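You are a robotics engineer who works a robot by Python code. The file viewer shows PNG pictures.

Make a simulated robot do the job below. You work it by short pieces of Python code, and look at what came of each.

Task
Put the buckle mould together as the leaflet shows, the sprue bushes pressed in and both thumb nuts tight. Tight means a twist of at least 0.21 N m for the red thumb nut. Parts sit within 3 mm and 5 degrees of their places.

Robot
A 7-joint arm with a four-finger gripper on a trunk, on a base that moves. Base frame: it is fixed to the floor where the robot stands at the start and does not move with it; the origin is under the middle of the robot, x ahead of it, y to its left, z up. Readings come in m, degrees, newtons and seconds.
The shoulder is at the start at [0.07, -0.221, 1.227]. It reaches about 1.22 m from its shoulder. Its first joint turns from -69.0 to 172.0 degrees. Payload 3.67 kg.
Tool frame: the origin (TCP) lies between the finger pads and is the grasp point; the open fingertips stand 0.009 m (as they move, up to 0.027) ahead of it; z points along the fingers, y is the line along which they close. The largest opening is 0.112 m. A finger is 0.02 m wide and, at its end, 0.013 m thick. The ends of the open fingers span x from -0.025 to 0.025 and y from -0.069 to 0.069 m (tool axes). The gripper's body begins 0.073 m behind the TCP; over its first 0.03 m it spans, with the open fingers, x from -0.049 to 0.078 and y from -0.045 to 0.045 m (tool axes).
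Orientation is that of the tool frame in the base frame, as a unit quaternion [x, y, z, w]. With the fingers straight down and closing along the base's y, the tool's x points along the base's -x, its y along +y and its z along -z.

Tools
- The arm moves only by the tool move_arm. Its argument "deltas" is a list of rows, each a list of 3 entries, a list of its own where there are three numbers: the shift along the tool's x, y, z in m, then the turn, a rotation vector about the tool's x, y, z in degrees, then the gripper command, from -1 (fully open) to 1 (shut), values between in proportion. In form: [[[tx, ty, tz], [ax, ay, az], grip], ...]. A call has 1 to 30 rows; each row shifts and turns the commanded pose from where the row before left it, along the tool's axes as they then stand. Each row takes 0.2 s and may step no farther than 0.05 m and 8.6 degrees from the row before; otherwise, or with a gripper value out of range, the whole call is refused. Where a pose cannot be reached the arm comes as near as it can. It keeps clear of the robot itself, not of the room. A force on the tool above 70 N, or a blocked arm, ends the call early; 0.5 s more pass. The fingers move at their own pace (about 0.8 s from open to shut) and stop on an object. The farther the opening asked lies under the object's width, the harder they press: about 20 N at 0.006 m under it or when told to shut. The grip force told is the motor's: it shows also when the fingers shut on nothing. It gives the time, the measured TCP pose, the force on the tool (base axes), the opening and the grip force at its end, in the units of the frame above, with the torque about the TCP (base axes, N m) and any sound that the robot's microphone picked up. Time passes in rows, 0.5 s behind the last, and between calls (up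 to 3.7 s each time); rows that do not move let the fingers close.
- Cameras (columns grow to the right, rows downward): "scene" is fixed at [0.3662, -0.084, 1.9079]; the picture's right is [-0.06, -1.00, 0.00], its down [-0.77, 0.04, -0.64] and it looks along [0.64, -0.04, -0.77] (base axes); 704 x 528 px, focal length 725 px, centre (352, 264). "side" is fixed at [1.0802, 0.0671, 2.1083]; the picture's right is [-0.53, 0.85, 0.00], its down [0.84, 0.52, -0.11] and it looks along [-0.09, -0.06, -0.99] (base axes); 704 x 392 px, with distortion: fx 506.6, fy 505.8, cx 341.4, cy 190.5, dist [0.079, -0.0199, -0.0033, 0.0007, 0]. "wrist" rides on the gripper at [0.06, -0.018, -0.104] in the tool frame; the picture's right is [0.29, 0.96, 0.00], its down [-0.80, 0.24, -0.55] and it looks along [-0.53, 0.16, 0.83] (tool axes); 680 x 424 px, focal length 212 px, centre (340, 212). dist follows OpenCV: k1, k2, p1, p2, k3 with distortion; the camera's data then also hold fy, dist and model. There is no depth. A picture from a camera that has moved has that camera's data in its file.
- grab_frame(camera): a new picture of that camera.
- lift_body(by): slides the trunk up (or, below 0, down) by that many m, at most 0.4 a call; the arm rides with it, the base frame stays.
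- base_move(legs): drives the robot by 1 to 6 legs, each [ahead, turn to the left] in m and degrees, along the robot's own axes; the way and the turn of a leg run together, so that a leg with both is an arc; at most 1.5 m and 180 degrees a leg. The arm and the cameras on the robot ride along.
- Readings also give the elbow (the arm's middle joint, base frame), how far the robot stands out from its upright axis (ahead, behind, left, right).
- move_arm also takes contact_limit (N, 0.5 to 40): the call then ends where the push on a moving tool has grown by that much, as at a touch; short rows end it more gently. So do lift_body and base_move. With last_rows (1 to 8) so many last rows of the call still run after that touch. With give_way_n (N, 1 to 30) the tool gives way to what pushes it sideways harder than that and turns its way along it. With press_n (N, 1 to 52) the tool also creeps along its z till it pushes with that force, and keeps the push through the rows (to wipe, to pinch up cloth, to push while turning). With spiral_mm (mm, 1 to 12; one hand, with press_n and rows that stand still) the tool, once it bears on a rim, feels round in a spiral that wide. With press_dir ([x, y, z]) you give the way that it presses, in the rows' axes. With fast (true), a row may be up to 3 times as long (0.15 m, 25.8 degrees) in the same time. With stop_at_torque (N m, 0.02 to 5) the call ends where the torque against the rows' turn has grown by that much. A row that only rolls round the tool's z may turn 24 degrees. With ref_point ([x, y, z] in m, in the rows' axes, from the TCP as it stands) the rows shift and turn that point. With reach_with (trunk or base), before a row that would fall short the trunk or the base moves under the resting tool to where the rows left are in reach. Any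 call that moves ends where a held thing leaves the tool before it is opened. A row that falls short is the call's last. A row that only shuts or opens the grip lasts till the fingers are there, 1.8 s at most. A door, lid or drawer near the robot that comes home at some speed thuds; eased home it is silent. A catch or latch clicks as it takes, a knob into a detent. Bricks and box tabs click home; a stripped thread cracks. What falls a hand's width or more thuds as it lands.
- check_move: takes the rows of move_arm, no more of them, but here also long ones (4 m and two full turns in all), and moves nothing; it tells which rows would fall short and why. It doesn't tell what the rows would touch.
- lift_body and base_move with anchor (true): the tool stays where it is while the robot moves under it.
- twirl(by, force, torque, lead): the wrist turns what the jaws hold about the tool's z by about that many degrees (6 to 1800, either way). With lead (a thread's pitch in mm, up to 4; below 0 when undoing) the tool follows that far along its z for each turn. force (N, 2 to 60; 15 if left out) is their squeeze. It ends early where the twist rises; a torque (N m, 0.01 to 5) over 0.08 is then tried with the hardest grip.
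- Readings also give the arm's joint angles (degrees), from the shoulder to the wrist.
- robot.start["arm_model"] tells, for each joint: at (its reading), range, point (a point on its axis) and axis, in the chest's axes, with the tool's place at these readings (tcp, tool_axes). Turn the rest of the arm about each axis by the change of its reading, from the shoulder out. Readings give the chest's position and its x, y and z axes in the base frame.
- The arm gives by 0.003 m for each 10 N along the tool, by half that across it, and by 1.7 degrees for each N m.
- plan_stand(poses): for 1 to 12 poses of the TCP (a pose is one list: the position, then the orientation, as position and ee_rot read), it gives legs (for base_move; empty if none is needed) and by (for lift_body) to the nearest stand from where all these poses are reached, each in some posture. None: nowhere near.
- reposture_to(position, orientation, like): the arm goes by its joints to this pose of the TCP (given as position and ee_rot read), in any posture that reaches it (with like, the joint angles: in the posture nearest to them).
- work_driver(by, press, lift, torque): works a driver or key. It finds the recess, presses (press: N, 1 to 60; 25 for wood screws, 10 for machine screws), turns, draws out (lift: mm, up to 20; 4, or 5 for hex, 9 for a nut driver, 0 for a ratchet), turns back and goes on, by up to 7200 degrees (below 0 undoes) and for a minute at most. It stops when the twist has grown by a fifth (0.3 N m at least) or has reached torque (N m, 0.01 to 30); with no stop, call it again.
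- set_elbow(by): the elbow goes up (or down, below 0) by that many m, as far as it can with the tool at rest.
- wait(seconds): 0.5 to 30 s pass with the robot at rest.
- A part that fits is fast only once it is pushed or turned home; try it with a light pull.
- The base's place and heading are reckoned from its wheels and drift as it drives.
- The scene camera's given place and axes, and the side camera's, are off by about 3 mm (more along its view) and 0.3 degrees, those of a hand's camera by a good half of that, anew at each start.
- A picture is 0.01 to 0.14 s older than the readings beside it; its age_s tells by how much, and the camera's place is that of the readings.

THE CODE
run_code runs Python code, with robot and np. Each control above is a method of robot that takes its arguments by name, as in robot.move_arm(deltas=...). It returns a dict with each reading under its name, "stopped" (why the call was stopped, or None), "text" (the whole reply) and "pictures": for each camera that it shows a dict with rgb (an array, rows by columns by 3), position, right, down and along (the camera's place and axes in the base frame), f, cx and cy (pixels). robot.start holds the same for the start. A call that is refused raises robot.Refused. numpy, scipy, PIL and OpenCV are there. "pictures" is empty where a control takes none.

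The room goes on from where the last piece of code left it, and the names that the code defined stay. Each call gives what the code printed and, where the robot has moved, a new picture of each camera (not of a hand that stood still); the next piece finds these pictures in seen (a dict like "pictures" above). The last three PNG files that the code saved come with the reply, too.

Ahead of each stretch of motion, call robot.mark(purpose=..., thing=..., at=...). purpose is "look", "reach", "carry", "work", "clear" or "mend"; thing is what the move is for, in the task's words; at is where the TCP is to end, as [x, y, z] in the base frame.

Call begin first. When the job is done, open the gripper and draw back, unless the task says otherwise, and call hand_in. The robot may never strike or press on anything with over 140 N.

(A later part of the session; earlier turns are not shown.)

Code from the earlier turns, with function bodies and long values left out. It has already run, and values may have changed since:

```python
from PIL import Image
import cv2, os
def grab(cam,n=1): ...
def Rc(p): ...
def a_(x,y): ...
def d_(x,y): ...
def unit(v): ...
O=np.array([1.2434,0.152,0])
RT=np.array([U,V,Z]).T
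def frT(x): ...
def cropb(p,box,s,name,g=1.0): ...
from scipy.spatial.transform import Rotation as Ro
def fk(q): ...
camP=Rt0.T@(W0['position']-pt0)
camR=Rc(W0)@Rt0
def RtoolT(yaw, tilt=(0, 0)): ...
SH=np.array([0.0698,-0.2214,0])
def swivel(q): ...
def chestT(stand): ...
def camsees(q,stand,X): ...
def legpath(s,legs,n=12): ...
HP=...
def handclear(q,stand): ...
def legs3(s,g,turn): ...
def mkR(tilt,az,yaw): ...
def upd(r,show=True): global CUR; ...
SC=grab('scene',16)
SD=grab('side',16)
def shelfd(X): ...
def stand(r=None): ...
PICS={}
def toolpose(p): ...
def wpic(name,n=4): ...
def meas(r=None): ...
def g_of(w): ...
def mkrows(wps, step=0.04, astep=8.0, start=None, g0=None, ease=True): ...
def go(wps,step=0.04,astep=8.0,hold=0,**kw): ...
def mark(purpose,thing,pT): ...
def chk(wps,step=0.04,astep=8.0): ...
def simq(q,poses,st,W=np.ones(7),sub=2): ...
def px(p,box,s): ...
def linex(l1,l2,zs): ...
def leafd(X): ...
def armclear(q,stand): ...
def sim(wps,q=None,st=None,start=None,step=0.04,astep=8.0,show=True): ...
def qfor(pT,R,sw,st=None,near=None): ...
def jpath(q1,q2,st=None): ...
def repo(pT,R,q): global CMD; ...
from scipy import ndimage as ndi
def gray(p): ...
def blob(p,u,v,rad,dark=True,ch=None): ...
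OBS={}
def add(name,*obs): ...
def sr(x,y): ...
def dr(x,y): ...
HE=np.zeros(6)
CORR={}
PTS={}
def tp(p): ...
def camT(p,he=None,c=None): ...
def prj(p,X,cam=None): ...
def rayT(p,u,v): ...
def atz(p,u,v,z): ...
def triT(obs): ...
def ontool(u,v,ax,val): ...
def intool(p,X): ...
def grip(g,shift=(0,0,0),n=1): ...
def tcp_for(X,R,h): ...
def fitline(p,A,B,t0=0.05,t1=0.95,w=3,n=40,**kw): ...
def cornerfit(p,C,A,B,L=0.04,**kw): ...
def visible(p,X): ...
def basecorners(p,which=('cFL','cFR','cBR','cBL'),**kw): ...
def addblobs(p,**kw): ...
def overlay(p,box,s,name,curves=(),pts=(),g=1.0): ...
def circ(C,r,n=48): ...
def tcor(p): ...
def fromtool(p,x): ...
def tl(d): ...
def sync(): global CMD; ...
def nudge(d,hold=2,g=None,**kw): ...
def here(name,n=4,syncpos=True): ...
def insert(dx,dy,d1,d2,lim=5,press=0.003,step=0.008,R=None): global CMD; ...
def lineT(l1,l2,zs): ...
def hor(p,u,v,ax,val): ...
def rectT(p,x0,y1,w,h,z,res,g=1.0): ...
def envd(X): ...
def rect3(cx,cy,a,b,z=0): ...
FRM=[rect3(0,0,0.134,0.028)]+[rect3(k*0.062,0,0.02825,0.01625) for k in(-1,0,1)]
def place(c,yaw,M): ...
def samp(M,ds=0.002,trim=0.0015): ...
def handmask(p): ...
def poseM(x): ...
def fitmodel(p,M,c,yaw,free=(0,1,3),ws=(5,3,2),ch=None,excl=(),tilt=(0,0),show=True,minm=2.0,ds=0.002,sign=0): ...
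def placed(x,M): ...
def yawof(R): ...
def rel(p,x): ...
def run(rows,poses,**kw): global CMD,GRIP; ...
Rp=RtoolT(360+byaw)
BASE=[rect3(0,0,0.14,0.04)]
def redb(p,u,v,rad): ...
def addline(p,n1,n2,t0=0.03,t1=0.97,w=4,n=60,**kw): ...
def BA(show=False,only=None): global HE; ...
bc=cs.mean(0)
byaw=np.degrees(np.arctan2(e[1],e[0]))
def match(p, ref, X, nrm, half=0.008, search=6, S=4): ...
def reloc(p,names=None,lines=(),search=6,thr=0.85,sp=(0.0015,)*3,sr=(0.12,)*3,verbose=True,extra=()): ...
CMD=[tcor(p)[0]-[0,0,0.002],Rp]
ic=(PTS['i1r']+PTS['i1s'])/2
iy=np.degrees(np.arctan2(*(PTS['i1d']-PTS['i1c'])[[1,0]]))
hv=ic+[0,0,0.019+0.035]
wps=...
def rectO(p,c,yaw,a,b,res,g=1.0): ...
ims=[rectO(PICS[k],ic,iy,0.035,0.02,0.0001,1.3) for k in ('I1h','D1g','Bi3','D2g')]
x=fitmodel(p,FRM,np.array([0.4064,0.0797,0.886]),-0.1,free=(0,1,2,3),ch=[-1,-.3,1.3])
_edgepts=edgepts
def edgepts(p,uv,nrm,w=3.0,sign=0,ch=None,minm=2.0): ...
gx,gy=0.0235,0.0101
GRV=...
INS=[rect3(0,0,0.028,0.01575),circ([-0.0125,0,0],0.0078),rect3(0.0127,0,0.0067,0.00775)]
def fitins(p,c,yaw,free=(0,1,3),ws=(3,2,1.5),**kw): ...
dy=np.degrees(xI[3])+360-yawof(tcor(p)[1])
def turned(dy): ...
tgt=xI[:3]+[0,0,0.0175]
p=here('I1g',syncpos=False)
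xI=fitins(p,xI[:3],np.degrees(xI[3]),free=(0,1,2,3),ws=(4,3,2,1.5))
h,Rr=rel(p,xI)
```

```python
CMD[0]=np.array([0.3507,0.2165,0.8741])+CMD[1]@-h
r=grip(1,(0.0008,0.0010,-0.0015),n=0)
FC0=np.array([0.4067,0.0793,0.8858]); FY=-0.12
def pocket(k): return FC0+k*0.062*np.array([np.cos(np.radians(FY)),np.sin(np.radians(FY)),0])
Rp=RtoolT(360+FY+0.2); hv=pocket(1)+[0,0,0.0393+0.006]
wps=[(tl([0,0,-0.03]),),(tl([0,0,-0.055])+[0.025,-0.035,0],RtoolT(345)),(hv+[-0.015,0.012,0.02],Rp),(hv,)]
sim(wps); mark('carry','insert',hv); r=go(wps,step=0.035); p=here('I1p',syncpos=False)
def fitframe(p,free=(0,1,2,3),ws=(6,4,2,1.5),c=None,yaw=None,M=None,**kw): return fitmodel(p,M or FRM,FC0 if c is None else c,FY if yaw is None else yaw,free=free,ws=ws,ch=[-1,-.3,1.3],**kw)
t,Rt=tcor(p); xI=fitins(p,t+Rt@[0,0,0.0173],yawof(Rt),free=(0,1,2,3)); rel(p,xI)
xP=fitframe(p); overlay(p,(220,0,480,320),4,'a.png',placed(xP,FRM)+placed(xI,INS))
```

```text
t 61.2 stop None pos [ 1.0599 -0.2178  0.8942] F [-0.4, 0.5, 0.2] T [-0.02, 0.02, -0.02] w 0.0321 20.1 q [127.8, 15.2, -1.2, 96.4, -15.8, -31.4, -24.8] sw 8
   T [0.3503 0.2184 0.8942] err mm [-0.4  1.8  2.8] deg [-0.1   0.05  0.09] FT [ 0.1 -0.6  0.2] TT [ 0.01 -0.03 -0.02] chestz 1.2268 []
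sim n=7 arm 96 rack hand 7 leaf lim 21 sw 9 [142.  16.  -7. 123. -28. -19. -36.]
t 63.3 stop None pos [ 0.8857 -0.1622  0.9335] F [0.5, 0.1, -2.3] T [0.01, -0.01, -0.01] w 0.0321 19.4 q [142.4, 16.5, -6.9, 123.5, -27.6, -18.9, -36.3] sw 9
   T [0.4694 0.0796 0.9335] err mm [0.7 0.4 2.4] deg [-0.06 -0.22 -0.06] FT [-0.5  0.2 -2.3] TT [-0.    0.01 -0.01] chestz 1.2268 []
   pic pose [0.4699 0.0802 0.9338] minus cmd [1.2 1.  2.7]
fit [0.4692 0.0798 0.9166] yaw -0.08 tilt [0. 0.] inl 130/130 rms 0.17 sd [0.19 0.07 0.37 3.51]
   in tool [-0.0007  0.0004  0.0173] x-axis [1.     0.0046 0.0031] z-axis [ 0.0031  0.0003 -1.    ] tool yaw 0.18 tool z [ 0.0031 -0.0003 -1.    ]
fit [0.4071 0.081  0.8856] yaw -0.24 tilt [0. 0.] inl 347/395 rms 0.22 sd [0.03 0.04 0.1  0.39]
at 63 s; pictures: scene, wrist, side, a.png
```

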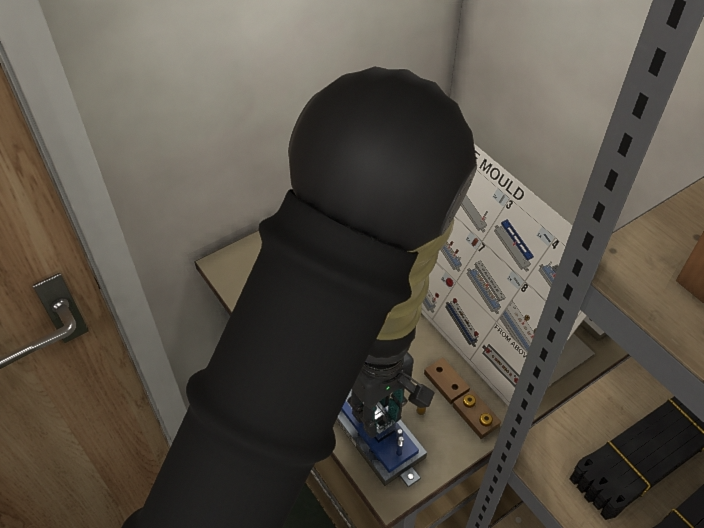

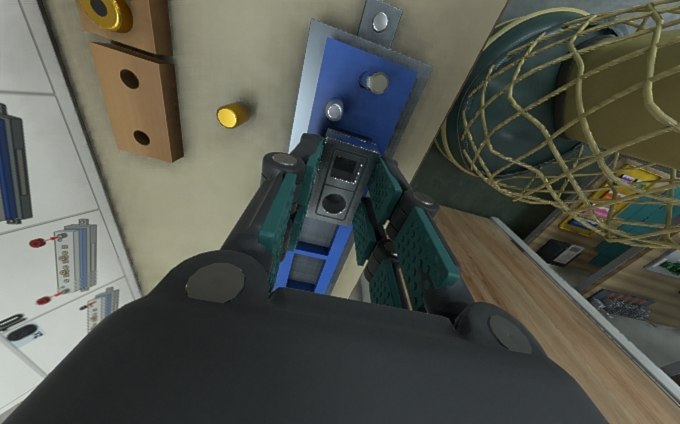

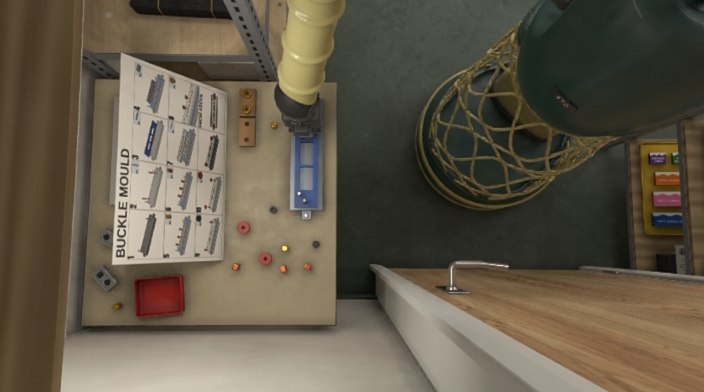

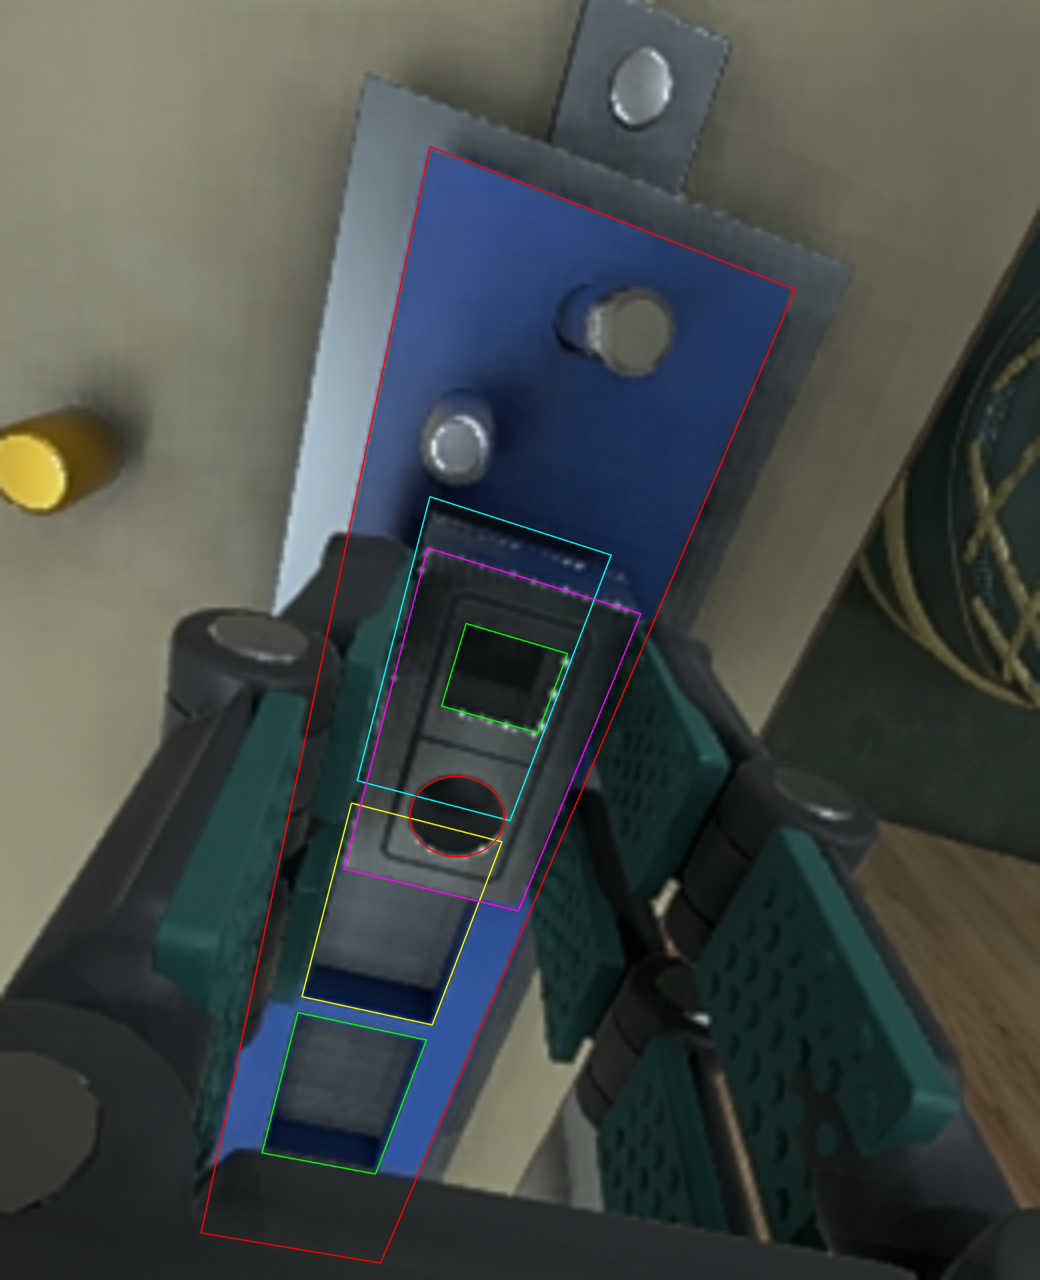

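```python
def descend(dU,dV,depth,dyaw=0,lim=6,step=0.005,first=0.003):
    a=CMD[0]+[dU,dV,-first]; b=CMD[0]+[dU,dV,-depth]; Rk=turned(dyaw); c0=CMD[0].copy(); z0=meas()[0][2]
    r=go([(a,Rk),(b,)],step=step,contact_limit=lim)
    if r['stopped']: CMD[0]=np.array([b[0],b[1],c0[2]+meas()[0][2]-z0]); CMD[1]=Rk
    print('   went down %.1f mm'%((z0-meas()[0][2])*1e3)); return r
def insrel(p,k,hz=0.0173):
    t,Rt=tcor(p); xP=fitframe(p); xI=fitins(p,t+Rt@[0,0,hz],np.degrees(xP[3]),free=(0,1,2,3)); rel(p,xI)
    pc=xP[:3]+k*0.062*np.array([np.cos(xP[3]),np.sin(xP[3]),0]); print('pocket-insert mm',((pc-xI[:3])*1e3).round(2),'dyaw %.2f'%np.degrees(xP[3]-xI[3]))
    overlay(p,(220,0,480,320),3,'a.png',placed(xP,FRM)+placed(xI,INS)); return pc-xI[:3],np.degrees(xP[3]-xI[3])
mark('carry','insert',CMD[0]-[0,0,0.023]); r=descend(-0.0001,0.0007,0.026,dyaw=-0.12); p=here('I1i',syncpos=False); insrel(p,1)
```

```text
t 65.3 stop stopped in row 7: the force on the tool changed by as much as was asked; the commanded pose now lies on the row's line, as far along as the tool got pos [ 0.8868 -0.1635  0.9107] F [0.5, -0.4, -1.3] T [0.01, -0.03, 0.01] w 0.0321 20.0 q [139.7, 16.2, -7.0, 122.9, -27.9, -16.7, -36.0] sw 8
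   T [0.4691 0.0813 0.9107] err mm [0.5 1.4 5.6] deg [-0.06 -0.22  0.06] FT [-0.2  0.6 -1.3] TT [0.01 0.03 0.01] chestz 1.2267 []
   went down 22.8 mm
   pic pose [0.4697 0.0806 0.9111] minus cmd [1.1 0.7 2.8]
fit [0.4072 0.0805 0.8848] yaw -0.14 tilt [0. 0.] inl 307/343 rms 0.23 sd [0.03 0.04 0.08 0.42]
fit [0.4691 0.0802 0.8941] yaw -0.12 tilt [0. 0.] inl 130/130 rms 0.16 sd [0.17 0.06 0.34 3.36]
   in tool [-0.0006  0.0004  0.017 ] x-axis [1.     0.0049 0.0034] z-axis [ 0.0034  0.0003 -1.    ] tool yaw 0.16 tool z [ 0.0034 -0.0003 -1.    ]
pocket-insert mm [ 0.11  0.18 -9.24] dyaw -0.01
at 65 s; pictures: scene, wrist, side, a.png
```

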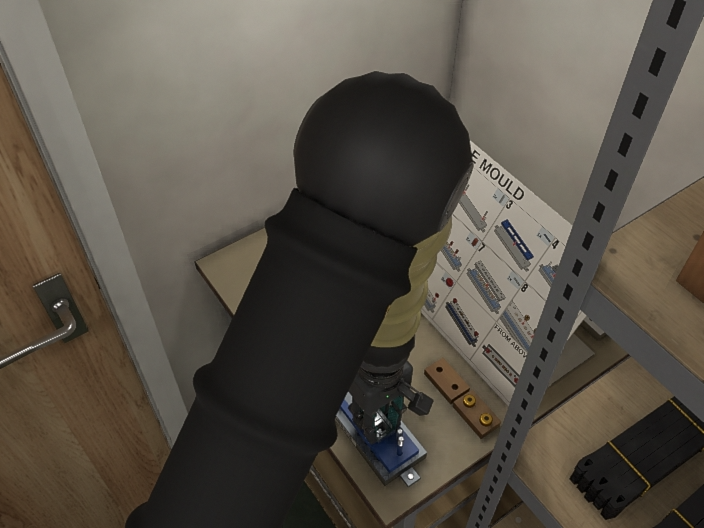

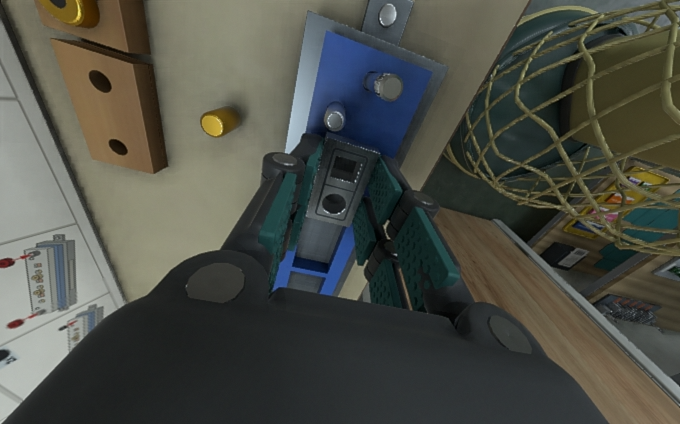

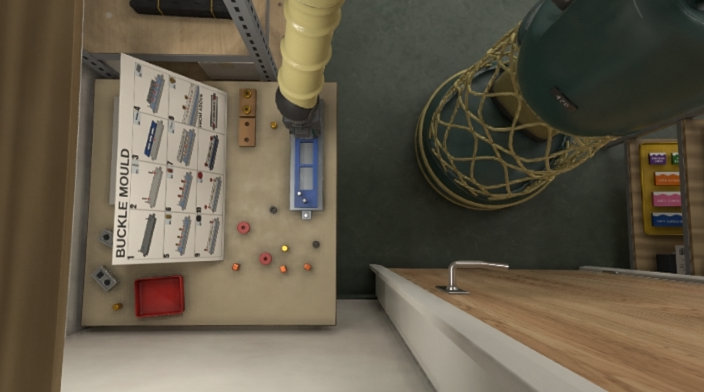

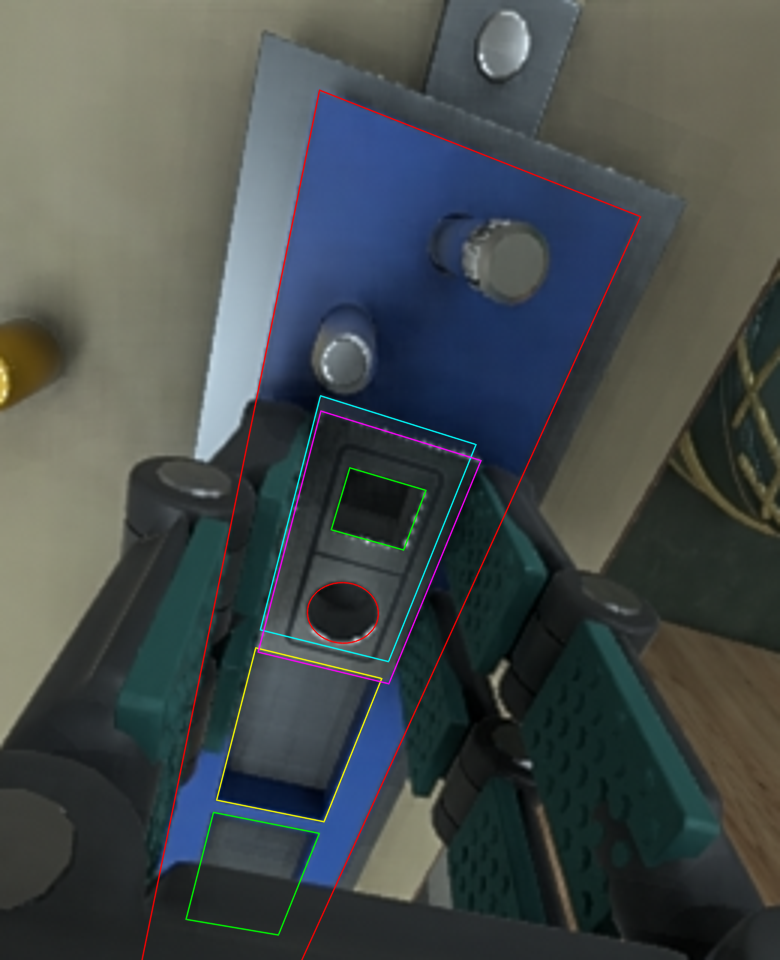

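```python
ZT=0.852
def sd_(x,y,z): return atz(*dr(x,y),z)
x=fitmodel(SD,[rect3(0,0,0.028,0.016)],(sd_(198,167,0.874)+sd_(234,132,0.874))/2,44,ws=(1.5,1)); I2=x
r3=sd_(411,151,0.874); print('ins2',sd_(198,167,0.874),sd_(234,132,0.874),'ins3 round',r3,[sd_(*xy,0.874) for xy in[(407,113),(453,138),(362,178)]])
print('core3',sd_(85,212,0.88),'plate',sd_(567,157,0.866),sd_(1092,157,0.866),'tray',[sd_(*xy,0.875) for xy in[(40,305),(212,294),(233,513),(60,528)]])
print('leaf top',triT([(SC,*a_(340,45)[1:]),dr(281,184)]),'bl',PTS['lfc'],'TR',hor(SD,*d_(205,50)[1:],2,1.117))
print('plate front',atz(SC,520+565/7,260+527/7,0.866),atz(SC,520+550/7,260+560/7,ZT),'hole',atz(SC,520+497/7,260+415/7,0.866))
Image.fromarray(rectT(SD,-0.02,0.62,0.32,0.16,0.874,0.00025,1.5)).save('a.png')
```

```text
fit [0.1024 0.5578 0.874 ] yaw 43.99 tilt [0. 0.] inl 84/84 rms 0.13 sd [ 0.22  0.22 10.24]
ins2 [0.0927 0.5496 0.874 ] [0.111  0.5673 0.874 ] ins3 round [0.2007 0.5576 0.874 ] [array([0.1987, 0.5769, 0.874 ]), array([0.222 , 0.5642, 0.874 ]), array([0.1759, 0.5439, 0.874 ])]
core3 [0.0361 0.5242 0.88  ] plate [0.2805 0.5581 0.866 ] [0.5482 0.5578 0.866 ] tray [array([0.0127, 0.4793, 0.875 ]), array([0.0999, 0.4848, 0.875 ]), array([0.1105, 0.3738, 0.875 ]), array([0.0228, 0.3662, 0.875 ])]
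leaf top [0.1437 0.4334 1.1158] bl [0.1479 0.2798 0.8593] TR [0.5651 0.4337 1.117 ]
plate front [0.549  0.5014 0.866 ] [0.5494 0.501  0.852 ] hole [0.5159 0.5125 0.866 ]
at 65 s; pictures: a.png
```

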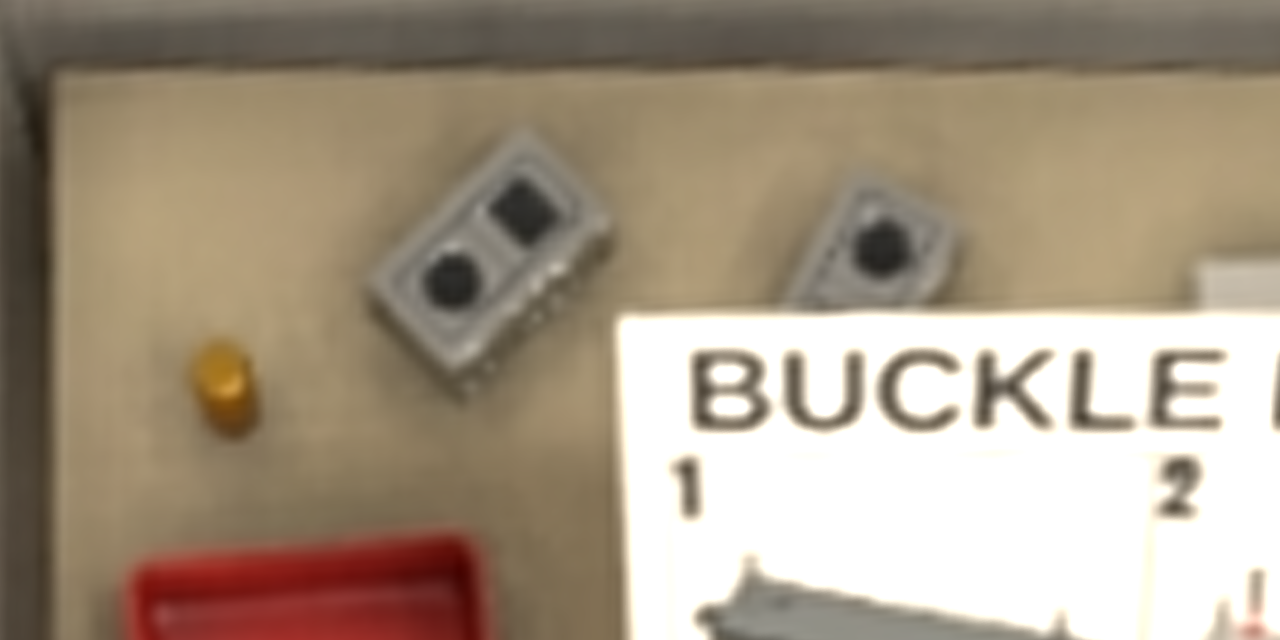

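```python
def fixedpics(n=6):
    S2=grab('scene',n); D2=grab('side',n); CORR[id(S2)]=CORR[id(SC)]; CORR[id(D2)]=CORR[id(SD)]; KEEP.extend([S2,D2]); return S2,D2
KEEP=[]
S2,D2=fixedpics()
def box3(x0,x1,y0,y1,z0,z1):
    a=np.array([[x0,y0,z0],[x1,y0,z0],[x1,y1,z0],[x0,y1,z0],[x0,y0,z0]]); b=a.copy(); b[:,2]=z1
    return np.vstack([a,b[:2],a[1:3],b[2:0:-1],b[2:4],a[3:4],b[3:5]])
bx=[box3(-.049,.045,-.045,.045,-.073,-.15),box3(.045,.095,-.045,.01,-.085,-.14)]
cv=[fromtool(p,b) for b in bx]+[fromtool(p,circ([0,0,-.2215],0.043))]
overlay(S2,(330,300,470,450),7,'a.png',cv,g=1.6); overlay(D2,(250,70,350,160),10,'b.png',cv,g=1.3)
```

```text
at 65 s; pictures: a.png, b.png
```

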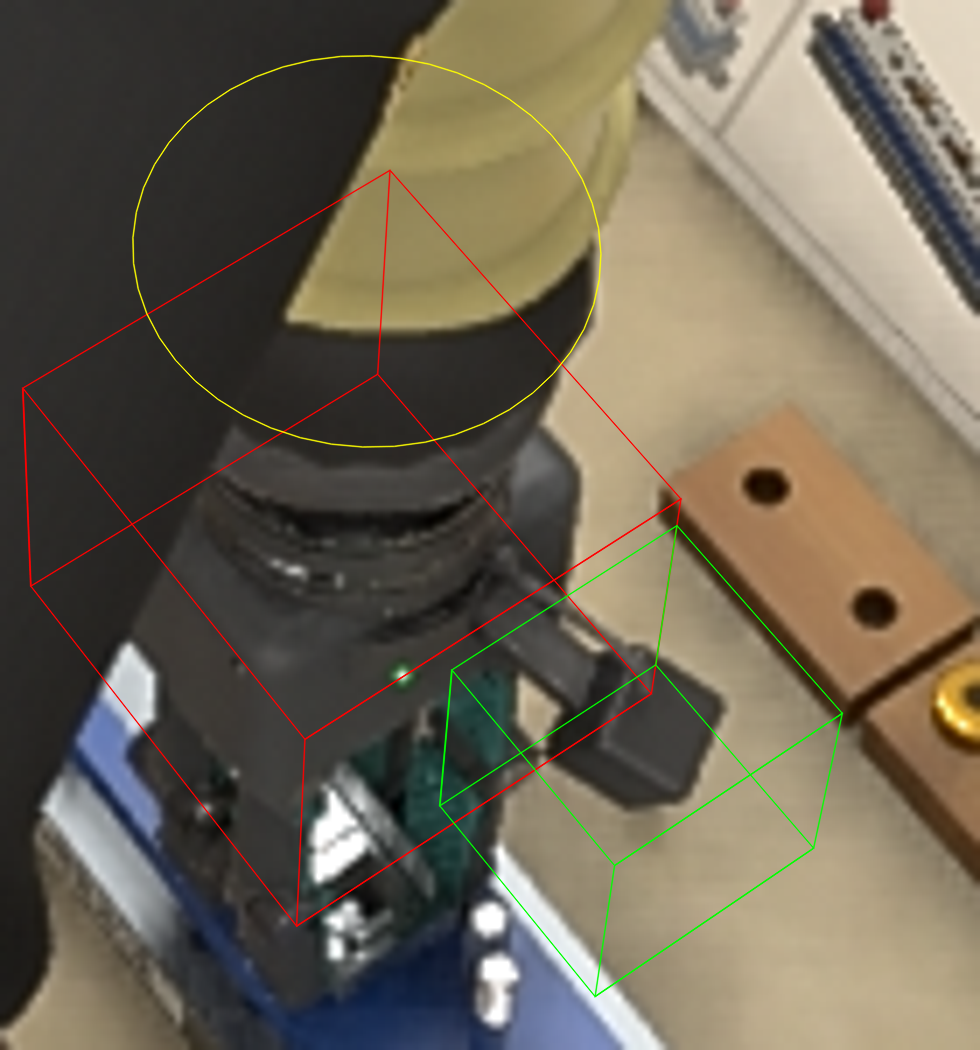

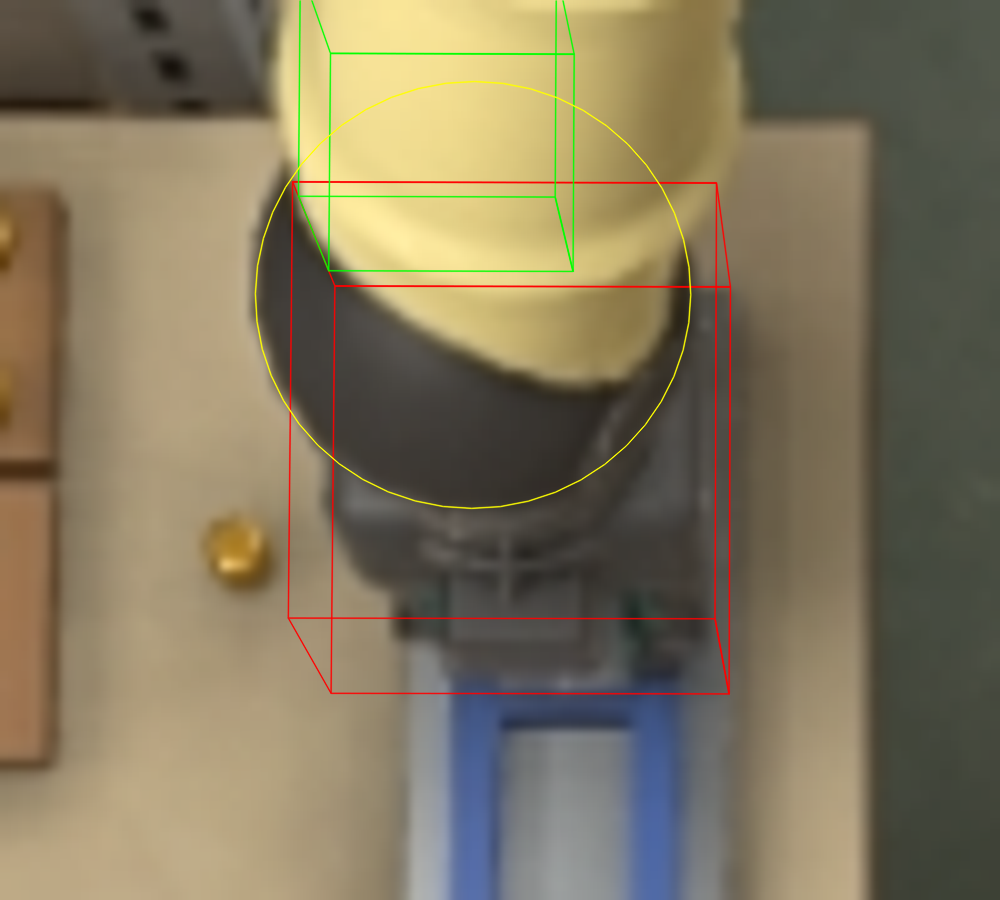

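```python
LB=np.array([0.1437,0.276,0.852]); Lu=unit([0,0.1575,0.264]); LN=unit(np.cross([1,0,0],Lu))
def leafd(X):
    d=X-LB; a=np.clip(d[...,0],0,0.422); b=np.clip(d@Lu,0,0.3075); return np.linalg.norm(d-a[...,None]*np.array([1,0,0])-b[...,None]*Lu,axis=-1)-0.003
def boxpts(x0,x1,y0,y1,z0,z1,s=0.018):
    g=np.stack(np.meshgrid(*[np.linspace(a,b,max(2,int(np.ceil(abs(b-a)/s))+1)) for a,b in((x0,x1),(y0,y1),(z0,z1))]),-1).reshape(-1,3); return g
def sethand(w,extra=None):
    global HP
    HP=np.vstack([boxpts(-.025,.025,-w/2-.014,w/2+.014,0.026,-0.01),boxpts(-.027,.027,-max(w/2+.025,.036),max(w/2+.025,.036),-0.015,-0.073),boxpts(-.032,.032,-.046,.046,-.073,-.15),boxpts(-.05,-.03,-.022,.022,-.073,-.14),boxpts(.03,.083,-.043,.005,-.092,-.138)]+([extra] if extra is not None else []))
sethand(0.05)
def armclear(q,stand):
    c,Rch=chestT(stand); p,R,pts,_=fk(q); S,E,W,P_=[Rch@x+c for x in (SH,pts[3],pts[5],p-R[:,2]*0.15)]
    t=np.linspace(0,1,28)[:,None]
    X=np.vstack([S+(E-S)*t,E+(W-E)*t,W+(P_-W)*t[::6]]); rad=np.r_[np.full(28,0.065),np.interp(t[:,0],[0,.15,.3,1],[.065,.06,.05,.045]),np.linspace(.045,.036,5)]
    d=envd(X); m={k:(v-rad).min() for k,v in d.items()}; k=min(m,key=m.get); return m[k],k,E
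Fs=stand(); print(Fs)
def ahead(s,d,z=None): return (s[0]+d*np.cos(np.radians(s[2])),s[1]+d*np.sin(np.radians(s[2])),s[2],z or s[3])
far=dict(ins2=((0.1024,0.5578,0.8915),224),ins2b=((0.1024,0.5578,0.8915),404),ins3=((0.194,0.547,0.8915),238),core3=((0.036,0.524,0.895),300),top=((0.4145,0.53,0.879),180),top2=((0.4145,0.53,0.879),360))
for d in (0.2,0.23):
  for z in (1.227,1.3,1.38):
    st=ahead(Fs,d,z); print(np.round(st,3))
    for n,(pT,yaw) in far.items():
        s=''
        for sw in (-20,-10,0,10,20,30):
            q=qfor(pT,RtoolT(yaw),sw,st)
            s+=' %d:-'%sw if q is None else ' %d:%d%s'%(sw,armclear(q,st)[0]*1e3,armclear(q,st)[1][:2])
        q=qfor(pT,RtoolT(yaw),0,st); print('  ',n,s,None if q is None else (q.round(0),'hand %d %s'%(handclear(q,st)[0]*1e3,handclear(q,st)[1])))
```

```text
(np.float64(0.610917471981612), np.float64(-0.5918879390793467), np.float64(133.06382576847565), np.float64(1.2267))
[  0.474  -0.446 133.064   1.227]
   ins2  -20:6le -10:9le 0:12le 10:13le 20:14le 30:12le (array([106.,  11.,  -3.,  48.,   0., -58.,  77.]), 'hand 22 rw')
   ins2b  -20:6le -10:9le 0:12le 10:13le 20:14le 30:12le (array([ 106.,   11.,   -3.,   48.,    0.,  -58., -103.]), 'hand -10 rw')
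   ins3  -20:13le -10:17le 0:20le 10:21le 20:21le 30:20le (array([114.,  15.,  -7.,  63.,   0., -50.,  59.]), 'hand 34 rw')
   core3  -20:23lw -10:22le 0:19le 10:15le 20:11le 30:6le (array([105.,   7.,  -2.,  45.,   0., -60.,   6.]), 'hand 12 lw')
   top  -20:8le -10:11le 0:12le 10:6ra 20:-35ra 30:-65ra (array([124.,  26., -16.,  82.,  -0., -38., 103.]), 'hand 55 rw')
   top2  -20:8le -10:11le 0:12le 10:6ra 20:-35ra 30:-65ra (array([124.,  26., -16.,  82.,  -0., -38., -77.]), 'hand 55 rw')
[  0.474  -0.446 133.064   1.3  ]
   ins2  -20:11le -10:14le 0:16le 10:18le 20:18le 30:17le (array([100.,  12.,  -2.,  44.,   0., -56.,  77.]), 'hand 22 rw')
   ins2b  -20:11le -10:14le 0:16le 10:18le 20:18le 30:17le (array([ 100.,   12.,   -2.,   44.,   -0.,  -56., -103.]), 'hand -10 rw')
   ins3  -20:18le -10:21le 0:24le 10:26le 20:26le 30:25le (array([107.,  16.,  -5.,  60.,  -0., -47.,  59.]), 'hand 34 rw')
   core3  -20:23lw -10:23lw 0:23le 10:19le 20:16le 30:11le (array([ 99.,   7.,  -1.,  41.,  -0., -58.,   6.]), 'hand 12 lw')
   top  -20:12le -10:15le 0:17le 10:10ra 20:-29ra 30:-65ra (array([117.,  28., -13.,  79.,  -0., -35., 103.]), 'hand 55 rw')
   top2  -20:12le -10:15le 0:17le 10:10ra 20:-29ra 30:-65ra (array([117.,  28., -13.,  79.,  -0., -35., -77.]), 'hand 55 rw')
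[  0.474  -0.446 133.064   1.38 ]
   ins2  -20:13le -10:16le 0:17le 10:18le 20:18le 30:18le (array([ 91.,  12.,  -0.,  36.,  -0., -56.,  77.]), 'hand 22 rw')
   ins2b  -20:13le -10:16le 0:17le 10:18le 20:18le 30:18le (array([  91.,   12.,   -0.,   36.,   -0.,  -56., -103.]), 'hand -10 rw')
   ins3  -20:21le -10:24le 0:27le 10:28le 20:29le 30:29le (array([100.,  16.,  -3.,  54.,   0., -45.,  59.]), 'hand 34 rw')
   core3  -20:23lw -10:23lw 0:23le 10:20le 20:17le 30:14le (array([ 90.,   7.,   0.,  32.,  -0., -58.,   6.]), 'hand 12 lw')
   top  -20:16le -10:19le 0:15sh 10:13ra 20:-22ra 30:-61ra (array([109.,  29.,  -9.,  74.,   0., -32., 103.]), 'hand 55 rw')
   top2  -20:16le -10:19le 0:15sh 10:13ra 20:-22ra 30:-61ra (array([109.,  29.,  -9.,  74.,   0., -32., -77.]), 'hand 55 rw')
[  0.454  -0.424 133.064   1.227]
   ins2  -20:15le -10:18le 0:22le 10:23le 20:24le 30:23le (array([110.,  11.,  -4.,  57.,   0., -53.,  77.]), 'hand 22 rw')
   ins2b  -20:15le -10:18le 0:22le 10:23le 20:24le 30:23le (array([ 110.,   11.,   -4.,   57.,    0.,  -53., -103.]), 'hand -10 rw')
   ins3  -20:18le -10:22le 0:25le 10:27le 20:28le 30:27le (array([117.,  15.,  -8.,  70.,   0., -46.,  58.]), 'hand 34 rw')
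   core3  -20:23lw -10:23lw 0:23lw 10:23lw 20:20le 30:15le (array([109.,   7.,  -3.,  54.,  -0., -55.,   6.]), 'hand 12 lw')
   top  -20:11le -10:14le 0:16le 10:14ra 20:-31ra 30:-65ra (array([126.,  26., -18.,  87.,   0., -35., 102.]), 'hand 55 rw')
   top2  -20:11le -10:14le 0:16le 10:14ra 20:-31ra 30:-65ra (array([126.,  26., -18.,  87.,  -0., -35., -78.]), 'hand 55 rw')
[  0.454  -0.424 133.064   1.3  ]
   ins2  -20:20le -10:23le 0:26le 10:28le 20:29le 30:28le (array([104.,  12.,  -3.,  53.,  -0., -51.,  77.]), 'hand 22 rw')
   ins2b  -20:20le -10:23le 0:26le 10:28le 20:29le 30:28le (array([ 104.,   12.,   -3.,   53.,   -0.,  -51., -103.]), 'hand -10 rw')
   ins3  -20:23le -10:27le 0:30le 10:32le 20:32le 30:32le (array([110.,  16.,  -6.,  67.,   0., -43.,  58.]), 'hand 34 rw')
   core3  -20:23lw -10:23lw 0:23lw 10:23lw 20:23lw 30:21le (array([103.,   7.,  -2.,  51.,   0., -52.,   6.]), 'hand 12 lw')
   top  -20:16le -10:18sh 0:14sh 10:17ra 20:-23ra 30:-65ra (array([119.,  28., -15.,  84.,   0., -32., 102.]), 'hand 55 rw')
   top2  -20:16le -10:18sh 0:14sh 10:17ra 20:-23ra 30:-65ra (array([119.,  28., -15.,  84.,   0., -32., -78.]), 'hand 55 rw')
[  0.454  -0.424 133.064   1.38 ]
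   ins2  -20:23le -10:26le 0:29le 10:31le 20:31le 30:31le (array([ 96.,  12.,  -1.,  47.,   0., -49.,  77.]), 'hand 22 rw')
   ins2b  -20:23le -10:26le 0:29le 10:31le 20:31le 30:31le (array([  96.,   12.,   -1.,   47.,    0.,  -49., -103.]), 'hand -10 rw')
   ins3  -20:27le -10:31le 0:33le 10:35le 20:36le 30:35le (array([103.,  17.,  -4.,  62.,  -0., -40.,  58.]), 'hand 34 rw')
   core3  -20:23lw -10:23lw 0:23lw 10:23lw 20:23lw 30:23lw (array([ 95.,   8.,  -1.,  45.,  -0., -51.,   6.]), 'hand 12 lw')
   top  -20:16sh -10:4sh 0:0sh 10:4sh 20:-14ra 30:-60ra (array([111.,  30., -11.,  79.,   0., -28., 102.]), 'hand 55 rw')
   top2  -20:16sh -10:4sh 0:0sh 10:4sh 20:-14ra 30:-60ra (array([111.,  30., -11.,  79.,  -0., -28., -78.]), 'hand 55 rw')
at 65 s; pictures: none, as the robot has not moved
```

```python
Bs=ahead(Fs,0.23); dB=np.array([Bs[0]-Fs[0],Bs[1]-Fs[1],0]); print(dB)
trv=np.array([0.225,0.04,1.0])
w1=[(tl([0,0,-0.035]),),(tl([0,0,-0.075])+[-0.04,0,0],RtoolT(345)),(trv,RtoolT(262),g_of(0.05))]
q=sim(w1)
print('drive',min(handclear(q,ahead(Fs,d)) for d in np.linspace(0,0.23,8)),min(armclear(q,ahead(Fs,d))[:2] for d in np.linspace(0,0.23,8)))
h2=np.array([0.1024,0.5578,0.93])
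w2=[((0.058,0.33,0.99),RtoolT(262)),((0.062,0.47,0.97),RtoolT(250)),((0.09,0.545,0.95),RtoolT(226)),(h2,RtoolT(224))]
qq=q
for w in w2+[(h2-[0,0,0.0385],)]: qq=sim([w],qq,Bs)
for w in [(h2,),w2[2],w2[1],w2[0],(trv+dB,RtoolT(240))]: qq=sim([w],qq,Bs)
qq=sim([(pocket(-1)+[0,0,0.09],RtoolT(185)),(pocket(-1)+[0,0,0.025],RtoolT(180))],qq,Fs)
print('left pocket from B'); 
for z in (1.227,1.3,1.39):
    for sw in(0,20,40): 
        x=qfor(pocket(-1)+[0,0,0.07],RtoolT(180),sw,ahead(Fs,0.23,z)); print(z,sw,None if x is None else x.round(0))
```

```text
[-0.157  0.168  0.   ]
sim n=15 arm 106 rack hand 71 rack lim 8 sw -14 [140. -15.  -4. 106.  24. -36.  37.]
drive (np.float64(0.047682015020466956), 'lw') (np.float64(0.05596743414968032), 'lw')
sim n=5 arm 46 lw hand 32 leaf lim 9 sw -14 [131.  -9. -10.  91.  21. -43.  35.]
sim n=5 arm 46 lw hand 26 leaf lim 14 sw -17 [120.  -3. -18.  71.  22. -53.  43.]
sim n=4 arm 46 rw hand 36 rw lim 20 sw -22 [113.  -0. -24.  59.  26. -58.  63.]
sim n=1 arm 33 rw hand 22 rw lim 24 sw -22 [111.   1. -24.  58.  27. -58.  64.]
sim n=1 arm 14 leaf hand 22 rw lim 25 sw -22 [108.   2. -24.  57.  27. -56.  64.]
sim n=1 arm 33 rw hand 22 rw lim 24 sw -22 [111.   1. -24.  58.  27. -58.  64.]
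sim n=1 arm 46 rw hand 36 rw lim 23 sw -22 [113.  -0. -24.  59.  26. -58.  63.]
sim n=4 arm 50 lw hand 38 lw lim 20 sw -17 [120.  -3. -18.  71.  22. -53.  43.]
sim n=5 arm 46 lw hand 26 leaf lim 13 sw -14 [131. -10. -11.  91.  21. -43.  35.]
sim n=5 arm 44 door hand 38 lw lim 4 sw -20 [140. -19.  -8. 106.  33. -38.  53.]
sim n=10 arm 134 door hand 124 door lim 3 sw -26 [131. -17. -19. 113.  54. -32.  84.]
left pocket from B
1.227 0 None
1.227 20 None
1.227 40 None
1.3 0 None
1.3 20 [ 138.   23.    3.  142. -106.  -20. -132.]
1.3 40 [ 135.   41.   13.  142. -102.  -39. -142.]
1.39 0 None
1.39 20 [ 124.   23.    5.  138. -130.  -23. -112.]
1.39 40 [ 120.   41.   16.  138. -117.  -39. -132.]
at 65 s; pictures: none, as the robot has not moved
```

```python
q1=sim([(tl([0,0,-0.06]),)])
trv=np.array([0.225,0.04,1.0]); qtrv=qfor(trv,RtoolT(226),15,Fs,q1); print(qtrv.round(0)); jpath(q1,qtrv,Fs)
print('drive',min(handclear(qtrv,ahead(Fs,d)) for d in np.linspace(0,0.23,8)),min(armclear(qtrv,ahead(Fs,d))[:2] for d in np.linspace(0,0.23,8)))
w2=[((0.058,0.33,0.99),),((0.06,0.47,0.97),),((0.088,0.542,0.955),),(h2+[0,0,0.005],RtoolT(224))]
qq=qtrv
for w in w2+[(h2-[0,0,0.0385],)]: qq=sim([w],qq,Bs)
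for w in [(h2,),w2[2],w2[1],w2[0],(trv+dB,RtoolT(224))]: qq=sim([w],qq,Bs)
qq=sim([(pocket(-1)+[0,0,0.09],RtoolT(185)),(pocket(-1)+[0,0,0.025],RtoolT(180))],qq,Fs)
```

```text
sim n=2 arm 106 rack hand 71 rack lim 20 sw 10 [146.  17.  -7. 124. -27. -23. -37.]
[138.   7.  14. 106. -26. -36. 114.]
jpath (np.float64(0.10689661291009506), 'rack') (np.float64(0.07217637960975004), 'rack')
[[0.469 0.08  0.968]
 [0.422 0.084 0.975]
 [0.373 0.081 0.981]
 [0.324 0.073 0.988]
 [0.274 0.06  0.994]
 [0.225 0.04  1.   ]]
drive (np.float64(0.03958319378383143), 'lw') (np.float64(0.0558527629101105), 'lw')
sim n=5 arm 32 shelf hand 29 lw lim 31 sw 18 [131.  13.  13.  91. -27. -44. 106.]
sim n=5 arm 28 shelf hand 26 leaf lim 37 sw 21 [120.  18.  15.  71. -27. -54.  96.]
sim n=3 arm 49 rw hand 38 lw lim 41 sw 22 [115.  21.  15.  60. -27. -58.  90.]
sim n=1 arm 33 rw hand 22 rw lim 44 sw 22 [113.  21.  15.  58. -26. -58.  90.]
sim n=2 arm 24 leaf hand 22 rw lim 44 sw 22 [109.  21.  15.  57. -26. -56.  90.]
sim n=1 arm 33 rw hand 22 rw lim 44 sw 22 [112.  21.  15.  58. -26. -58.  90.]
sim n=1 arm 49 rw hand 38 rw lim 43 sw 22 [115.  20.  15.  60. -26. -58.  91.]
sim n=3 arm 48 lw hand 29 lw lim 40 sw 21 [120.  17.  14.  71. -26. -54.  98.]
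sim n=5 arm 29 shelf hand 26 leaf lim 36 sw 18 [131.  13.  13.  91. -27. -44. 108.]
sim n=5 arm 37 shelf hand 29 lw lim 30 sw 15 [138.   7.  14. 106. -25. -36. 116.]
sim n=8 arm 165 door hand 122 door lim 29 sw 5 [135.   7.  -0. 113. -13. -22. 140.]
at 65 s; pictures: none, as the robot has not moved
```

```python
mark('clear','insert',tl([0,0,-0.06])); r=grip(g_of(0.048),(0,0,-0.001),n=0)
r=go([(tl([0,0,-0.06]),)],step=0.035); p=here('I1done',syncpos=False)
xP=fitframe(p); xi=fitins(p,xP[:3]+[0.062,0,0.008],np.degrees(xP[3]),free=(0,1,2,3)); print('insert-frame',((xi[:3]-xP[:3])*1e3).round(1)); overlay(p,(220,0,480,320),3,'a.png',placed(xP,FRM)+placed(xi,INS))
trv=np.array([0.225,0.04,0.99]); qtrv=qfor(trv,RtoolT(226),15,Fs)
mark('reach','insert',trv); r=repo(trv,RtoolT(226),qtrv); p=here('T1',syncpos=False)
```

```text
t 66.2 stop None pos [ 0.8861 -0.1636  0.9123] F [0.5, 0.3, -1.1] T [0.02, -0.01, -0.02] w 0.0483 0.1 q [139.8, 16.3, -7.0, 122.8, -27.9, -16.8, -36.1] sw 8
   T [0.4698 0.081  0.9123] err mm [1.2 1.1 3. ] deg [-0.06 -0.22  0.06] FT [-0.6  0.  -1.1] TT [-0.01  0.02 -0.02] chestz 1.2268 []
t 67.3 stop None pos [ 0.8868 -0.1644  0.9699] F [-0.2, -0.1, 0.5] T [-0.03, 0.01, 0.01] w 0.0483 0.0 q [146.6, 17.0, -6.9, 123.7, -27.2, -22.9, -37.0] sw 10
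   T [0.4696 0.0821 0.9699] err mm [1.  2.2 0.6] deg [-0.06 -0.22  0.06] FT [ 0.2 -0.   0.5] TT [ 0.02 -0.02  0.01] chestz 1.2267 []
   pic pose [0.4702 0.082  0.9695] minus cmd [1.6 2.1 0.2]
fit [0.4076 0.081  0.8847] yaw -0.19 tilt [0. 0.] inl 507/558 rms 0.16 sd [0.04 0.03 0.1  0.36]
fit [0.4694 0.0805 0.8936] yaw -0.05 tilt [0. 0.] inl 130/130 rms 0.13 sd [0.18 0.07 0.53 4.05]
insert-frame [61.8 -0.5  8.9]
t 71.7 stop None pos [ 1.0715 -0.0008  0.9902] F [0.2, 0.7, -0.5] T [0.0, 0.0, -0.04] w 0.0483 0.1 q [137.6, 5.6, 12.8, 106.2, -22.6, -35.0, 111.7] sw 13
   T [0.2265 0.0398 0.9902] err [ 1.5 -0.2  0.2] [-0.1  -0.13  0.15] elbow [ 0.496 -0.086  1.588] [0.4128, 0.3353, 1.227]
   pic pose [0.2255 0.0386 0.9897] minus cmd [ 0.5 -1.4 -0.3]
at 72 s; pictures: scene, wrist, side, a.png
```

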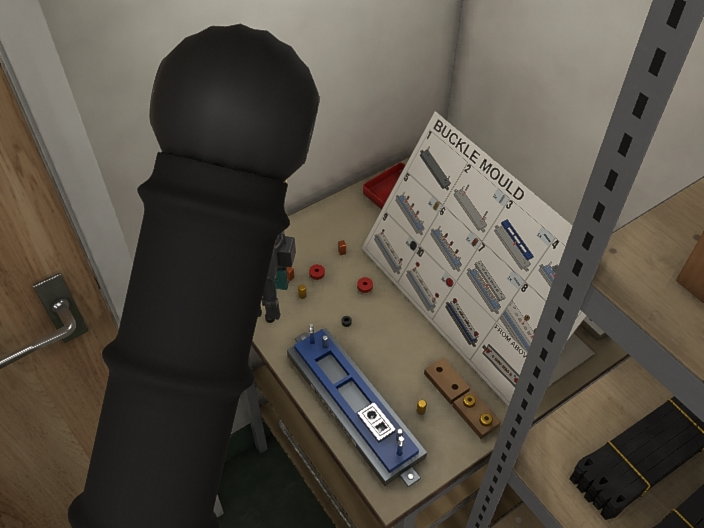

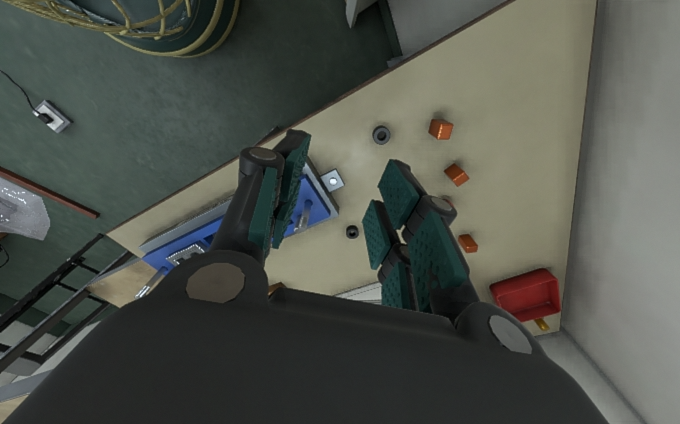

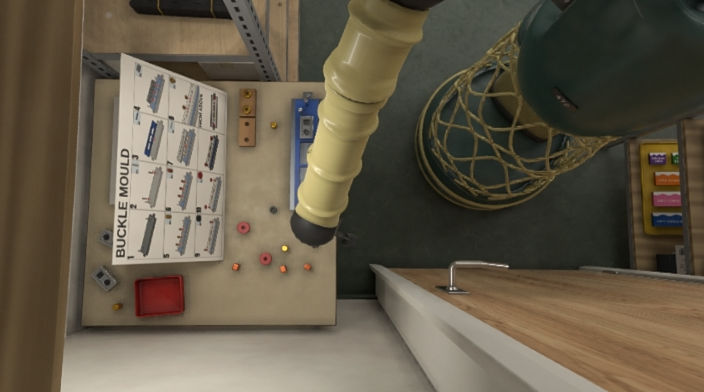

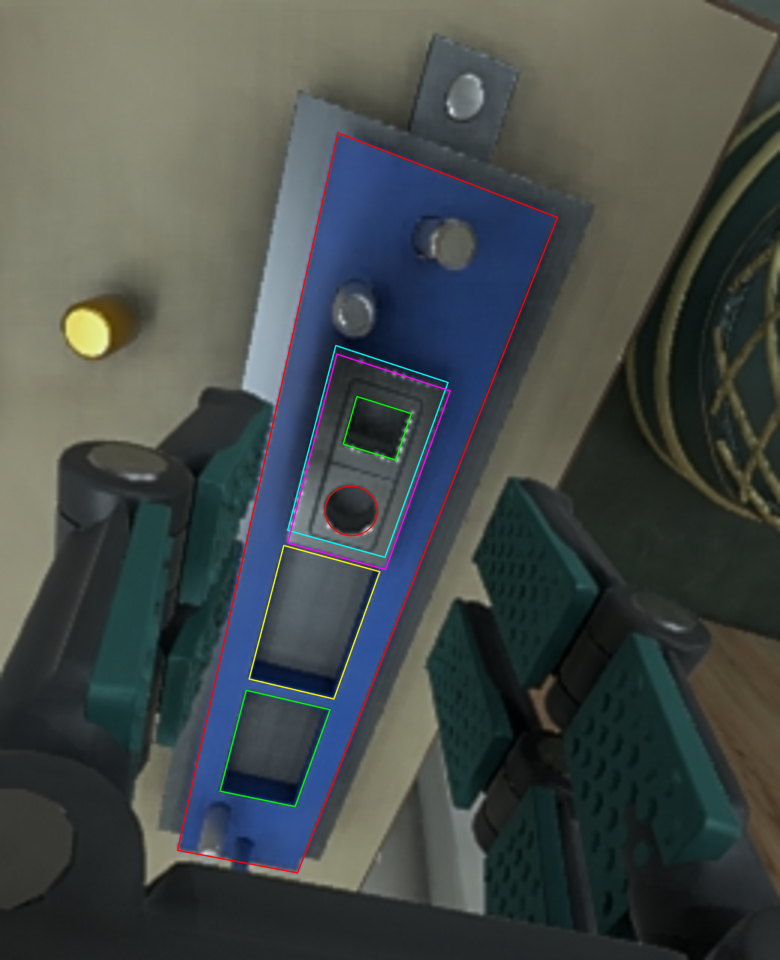

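```python
O0=O.copy(); RT0=RT.copy()
_tp=tp
def tp(p):
    if 'tpT' not in p: p['tpT']=_tp(p)
    return p['tpT'][0].copy(),p['tpT'][1]
for q_ in PICS.values(): tp(q_)
for o_ in OBS.values():
    for q_,_,_ in o_.values():
        if 'rd' in q_: tp(q_)
def camT(p,he=None,c=None):
    he=HE if he is None else he; c=CORR.get(id(p),np.zeros(6)) if c is None else c
    if 'rd' in p:
        t,R=tp(p); R=Ro.from_rotvec(c[3:]).as_matrix()@R; t=t+c[:3]
        return t+R@(camP+he[:3]),(camR@Ro.from_rotvec(he[3:]).as_matrix().T)@R.T
    return (np.array(p['position'])-O0)@RT0+c[:3],Rc(p)@RT0@Ro.from_rotvec(c[3:]).as_matrix().T
_wpic=wpic
def wpic(name,n=4):
    p=_wpic(name,n); tp(p); KEEP.append(p); return p
def drive(d,thing,purpose):
    global CMD
    s0=stand(); mark(purpose,thing,CMD[0]+[d*np.cos(np.radians(s0[2])),d*np.sin(np.radians(s0[2])),0])
    r=upd(robot.base_move(legs=[[d,0]])); s1=stand(); print('   stand',np.round(s1,4),[l for l in r['text'].split('\n')[13:] if not l.startswith('chest')])
    Rz=Ro.from_euler('z',s1[2]-s0[2],degrees=True).as_matrix(); CMD=[Rz@(CMD[0]-[s0[0],s0[1],0])+[s1[0],s1[1],0],Rz@CMD[1]]; return r
def adopt(p,yaw=True):
    # take the picture's correction as the odometry's drift
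    global O,RT,CMD
    c=CORR[id(p)]; t=tp(p)[0]; Rz=Ro.from_rotvec([0,0,c[5] if yaw else 0]).as_matrix(); d=np.array([c[0],c[1],0])
    B_=frT(t); RT=RT@Rz.T; O=B_-RT@(t+d); CMD=[Rz@(CMD[0]-t)+t+d,Rz@CMD[1]]
r=drive(0.23,'insert','reach'); p=here('T2',syncpos=False)
obs=reloc(p,search=10,sp=(0.006,0.006,0.0012),sr=(0.12,0.12,0.5))
```

```text
t 74.1 stop None pos [ 1.2943 -0.0571  0.99  ] F [-0.2, -0.4, 0.6] T [0.0, -0.02, -0.02] w 0.0483 0.0 q [137.6, 5.5, 12.9, 106.2, -22.5, -35.0, 111.6] sw 13
   stand [  0.4541  -0.4251 133.2543   1.228 ] []
   pic pose [0.0648 0.2029 0.9896] minus cmd [-1.5 -2.8 -0.4]
reloc [ 5.2  4.8 -0.3] [ 0.01  0.04 -0.15] sd [0.67 0.94 0.84] hole1:0.1 lfg0:0.1 
   tool at [0.07   0.2077 0.9893]
at 74 s; pictures: scene, wrist, side
```

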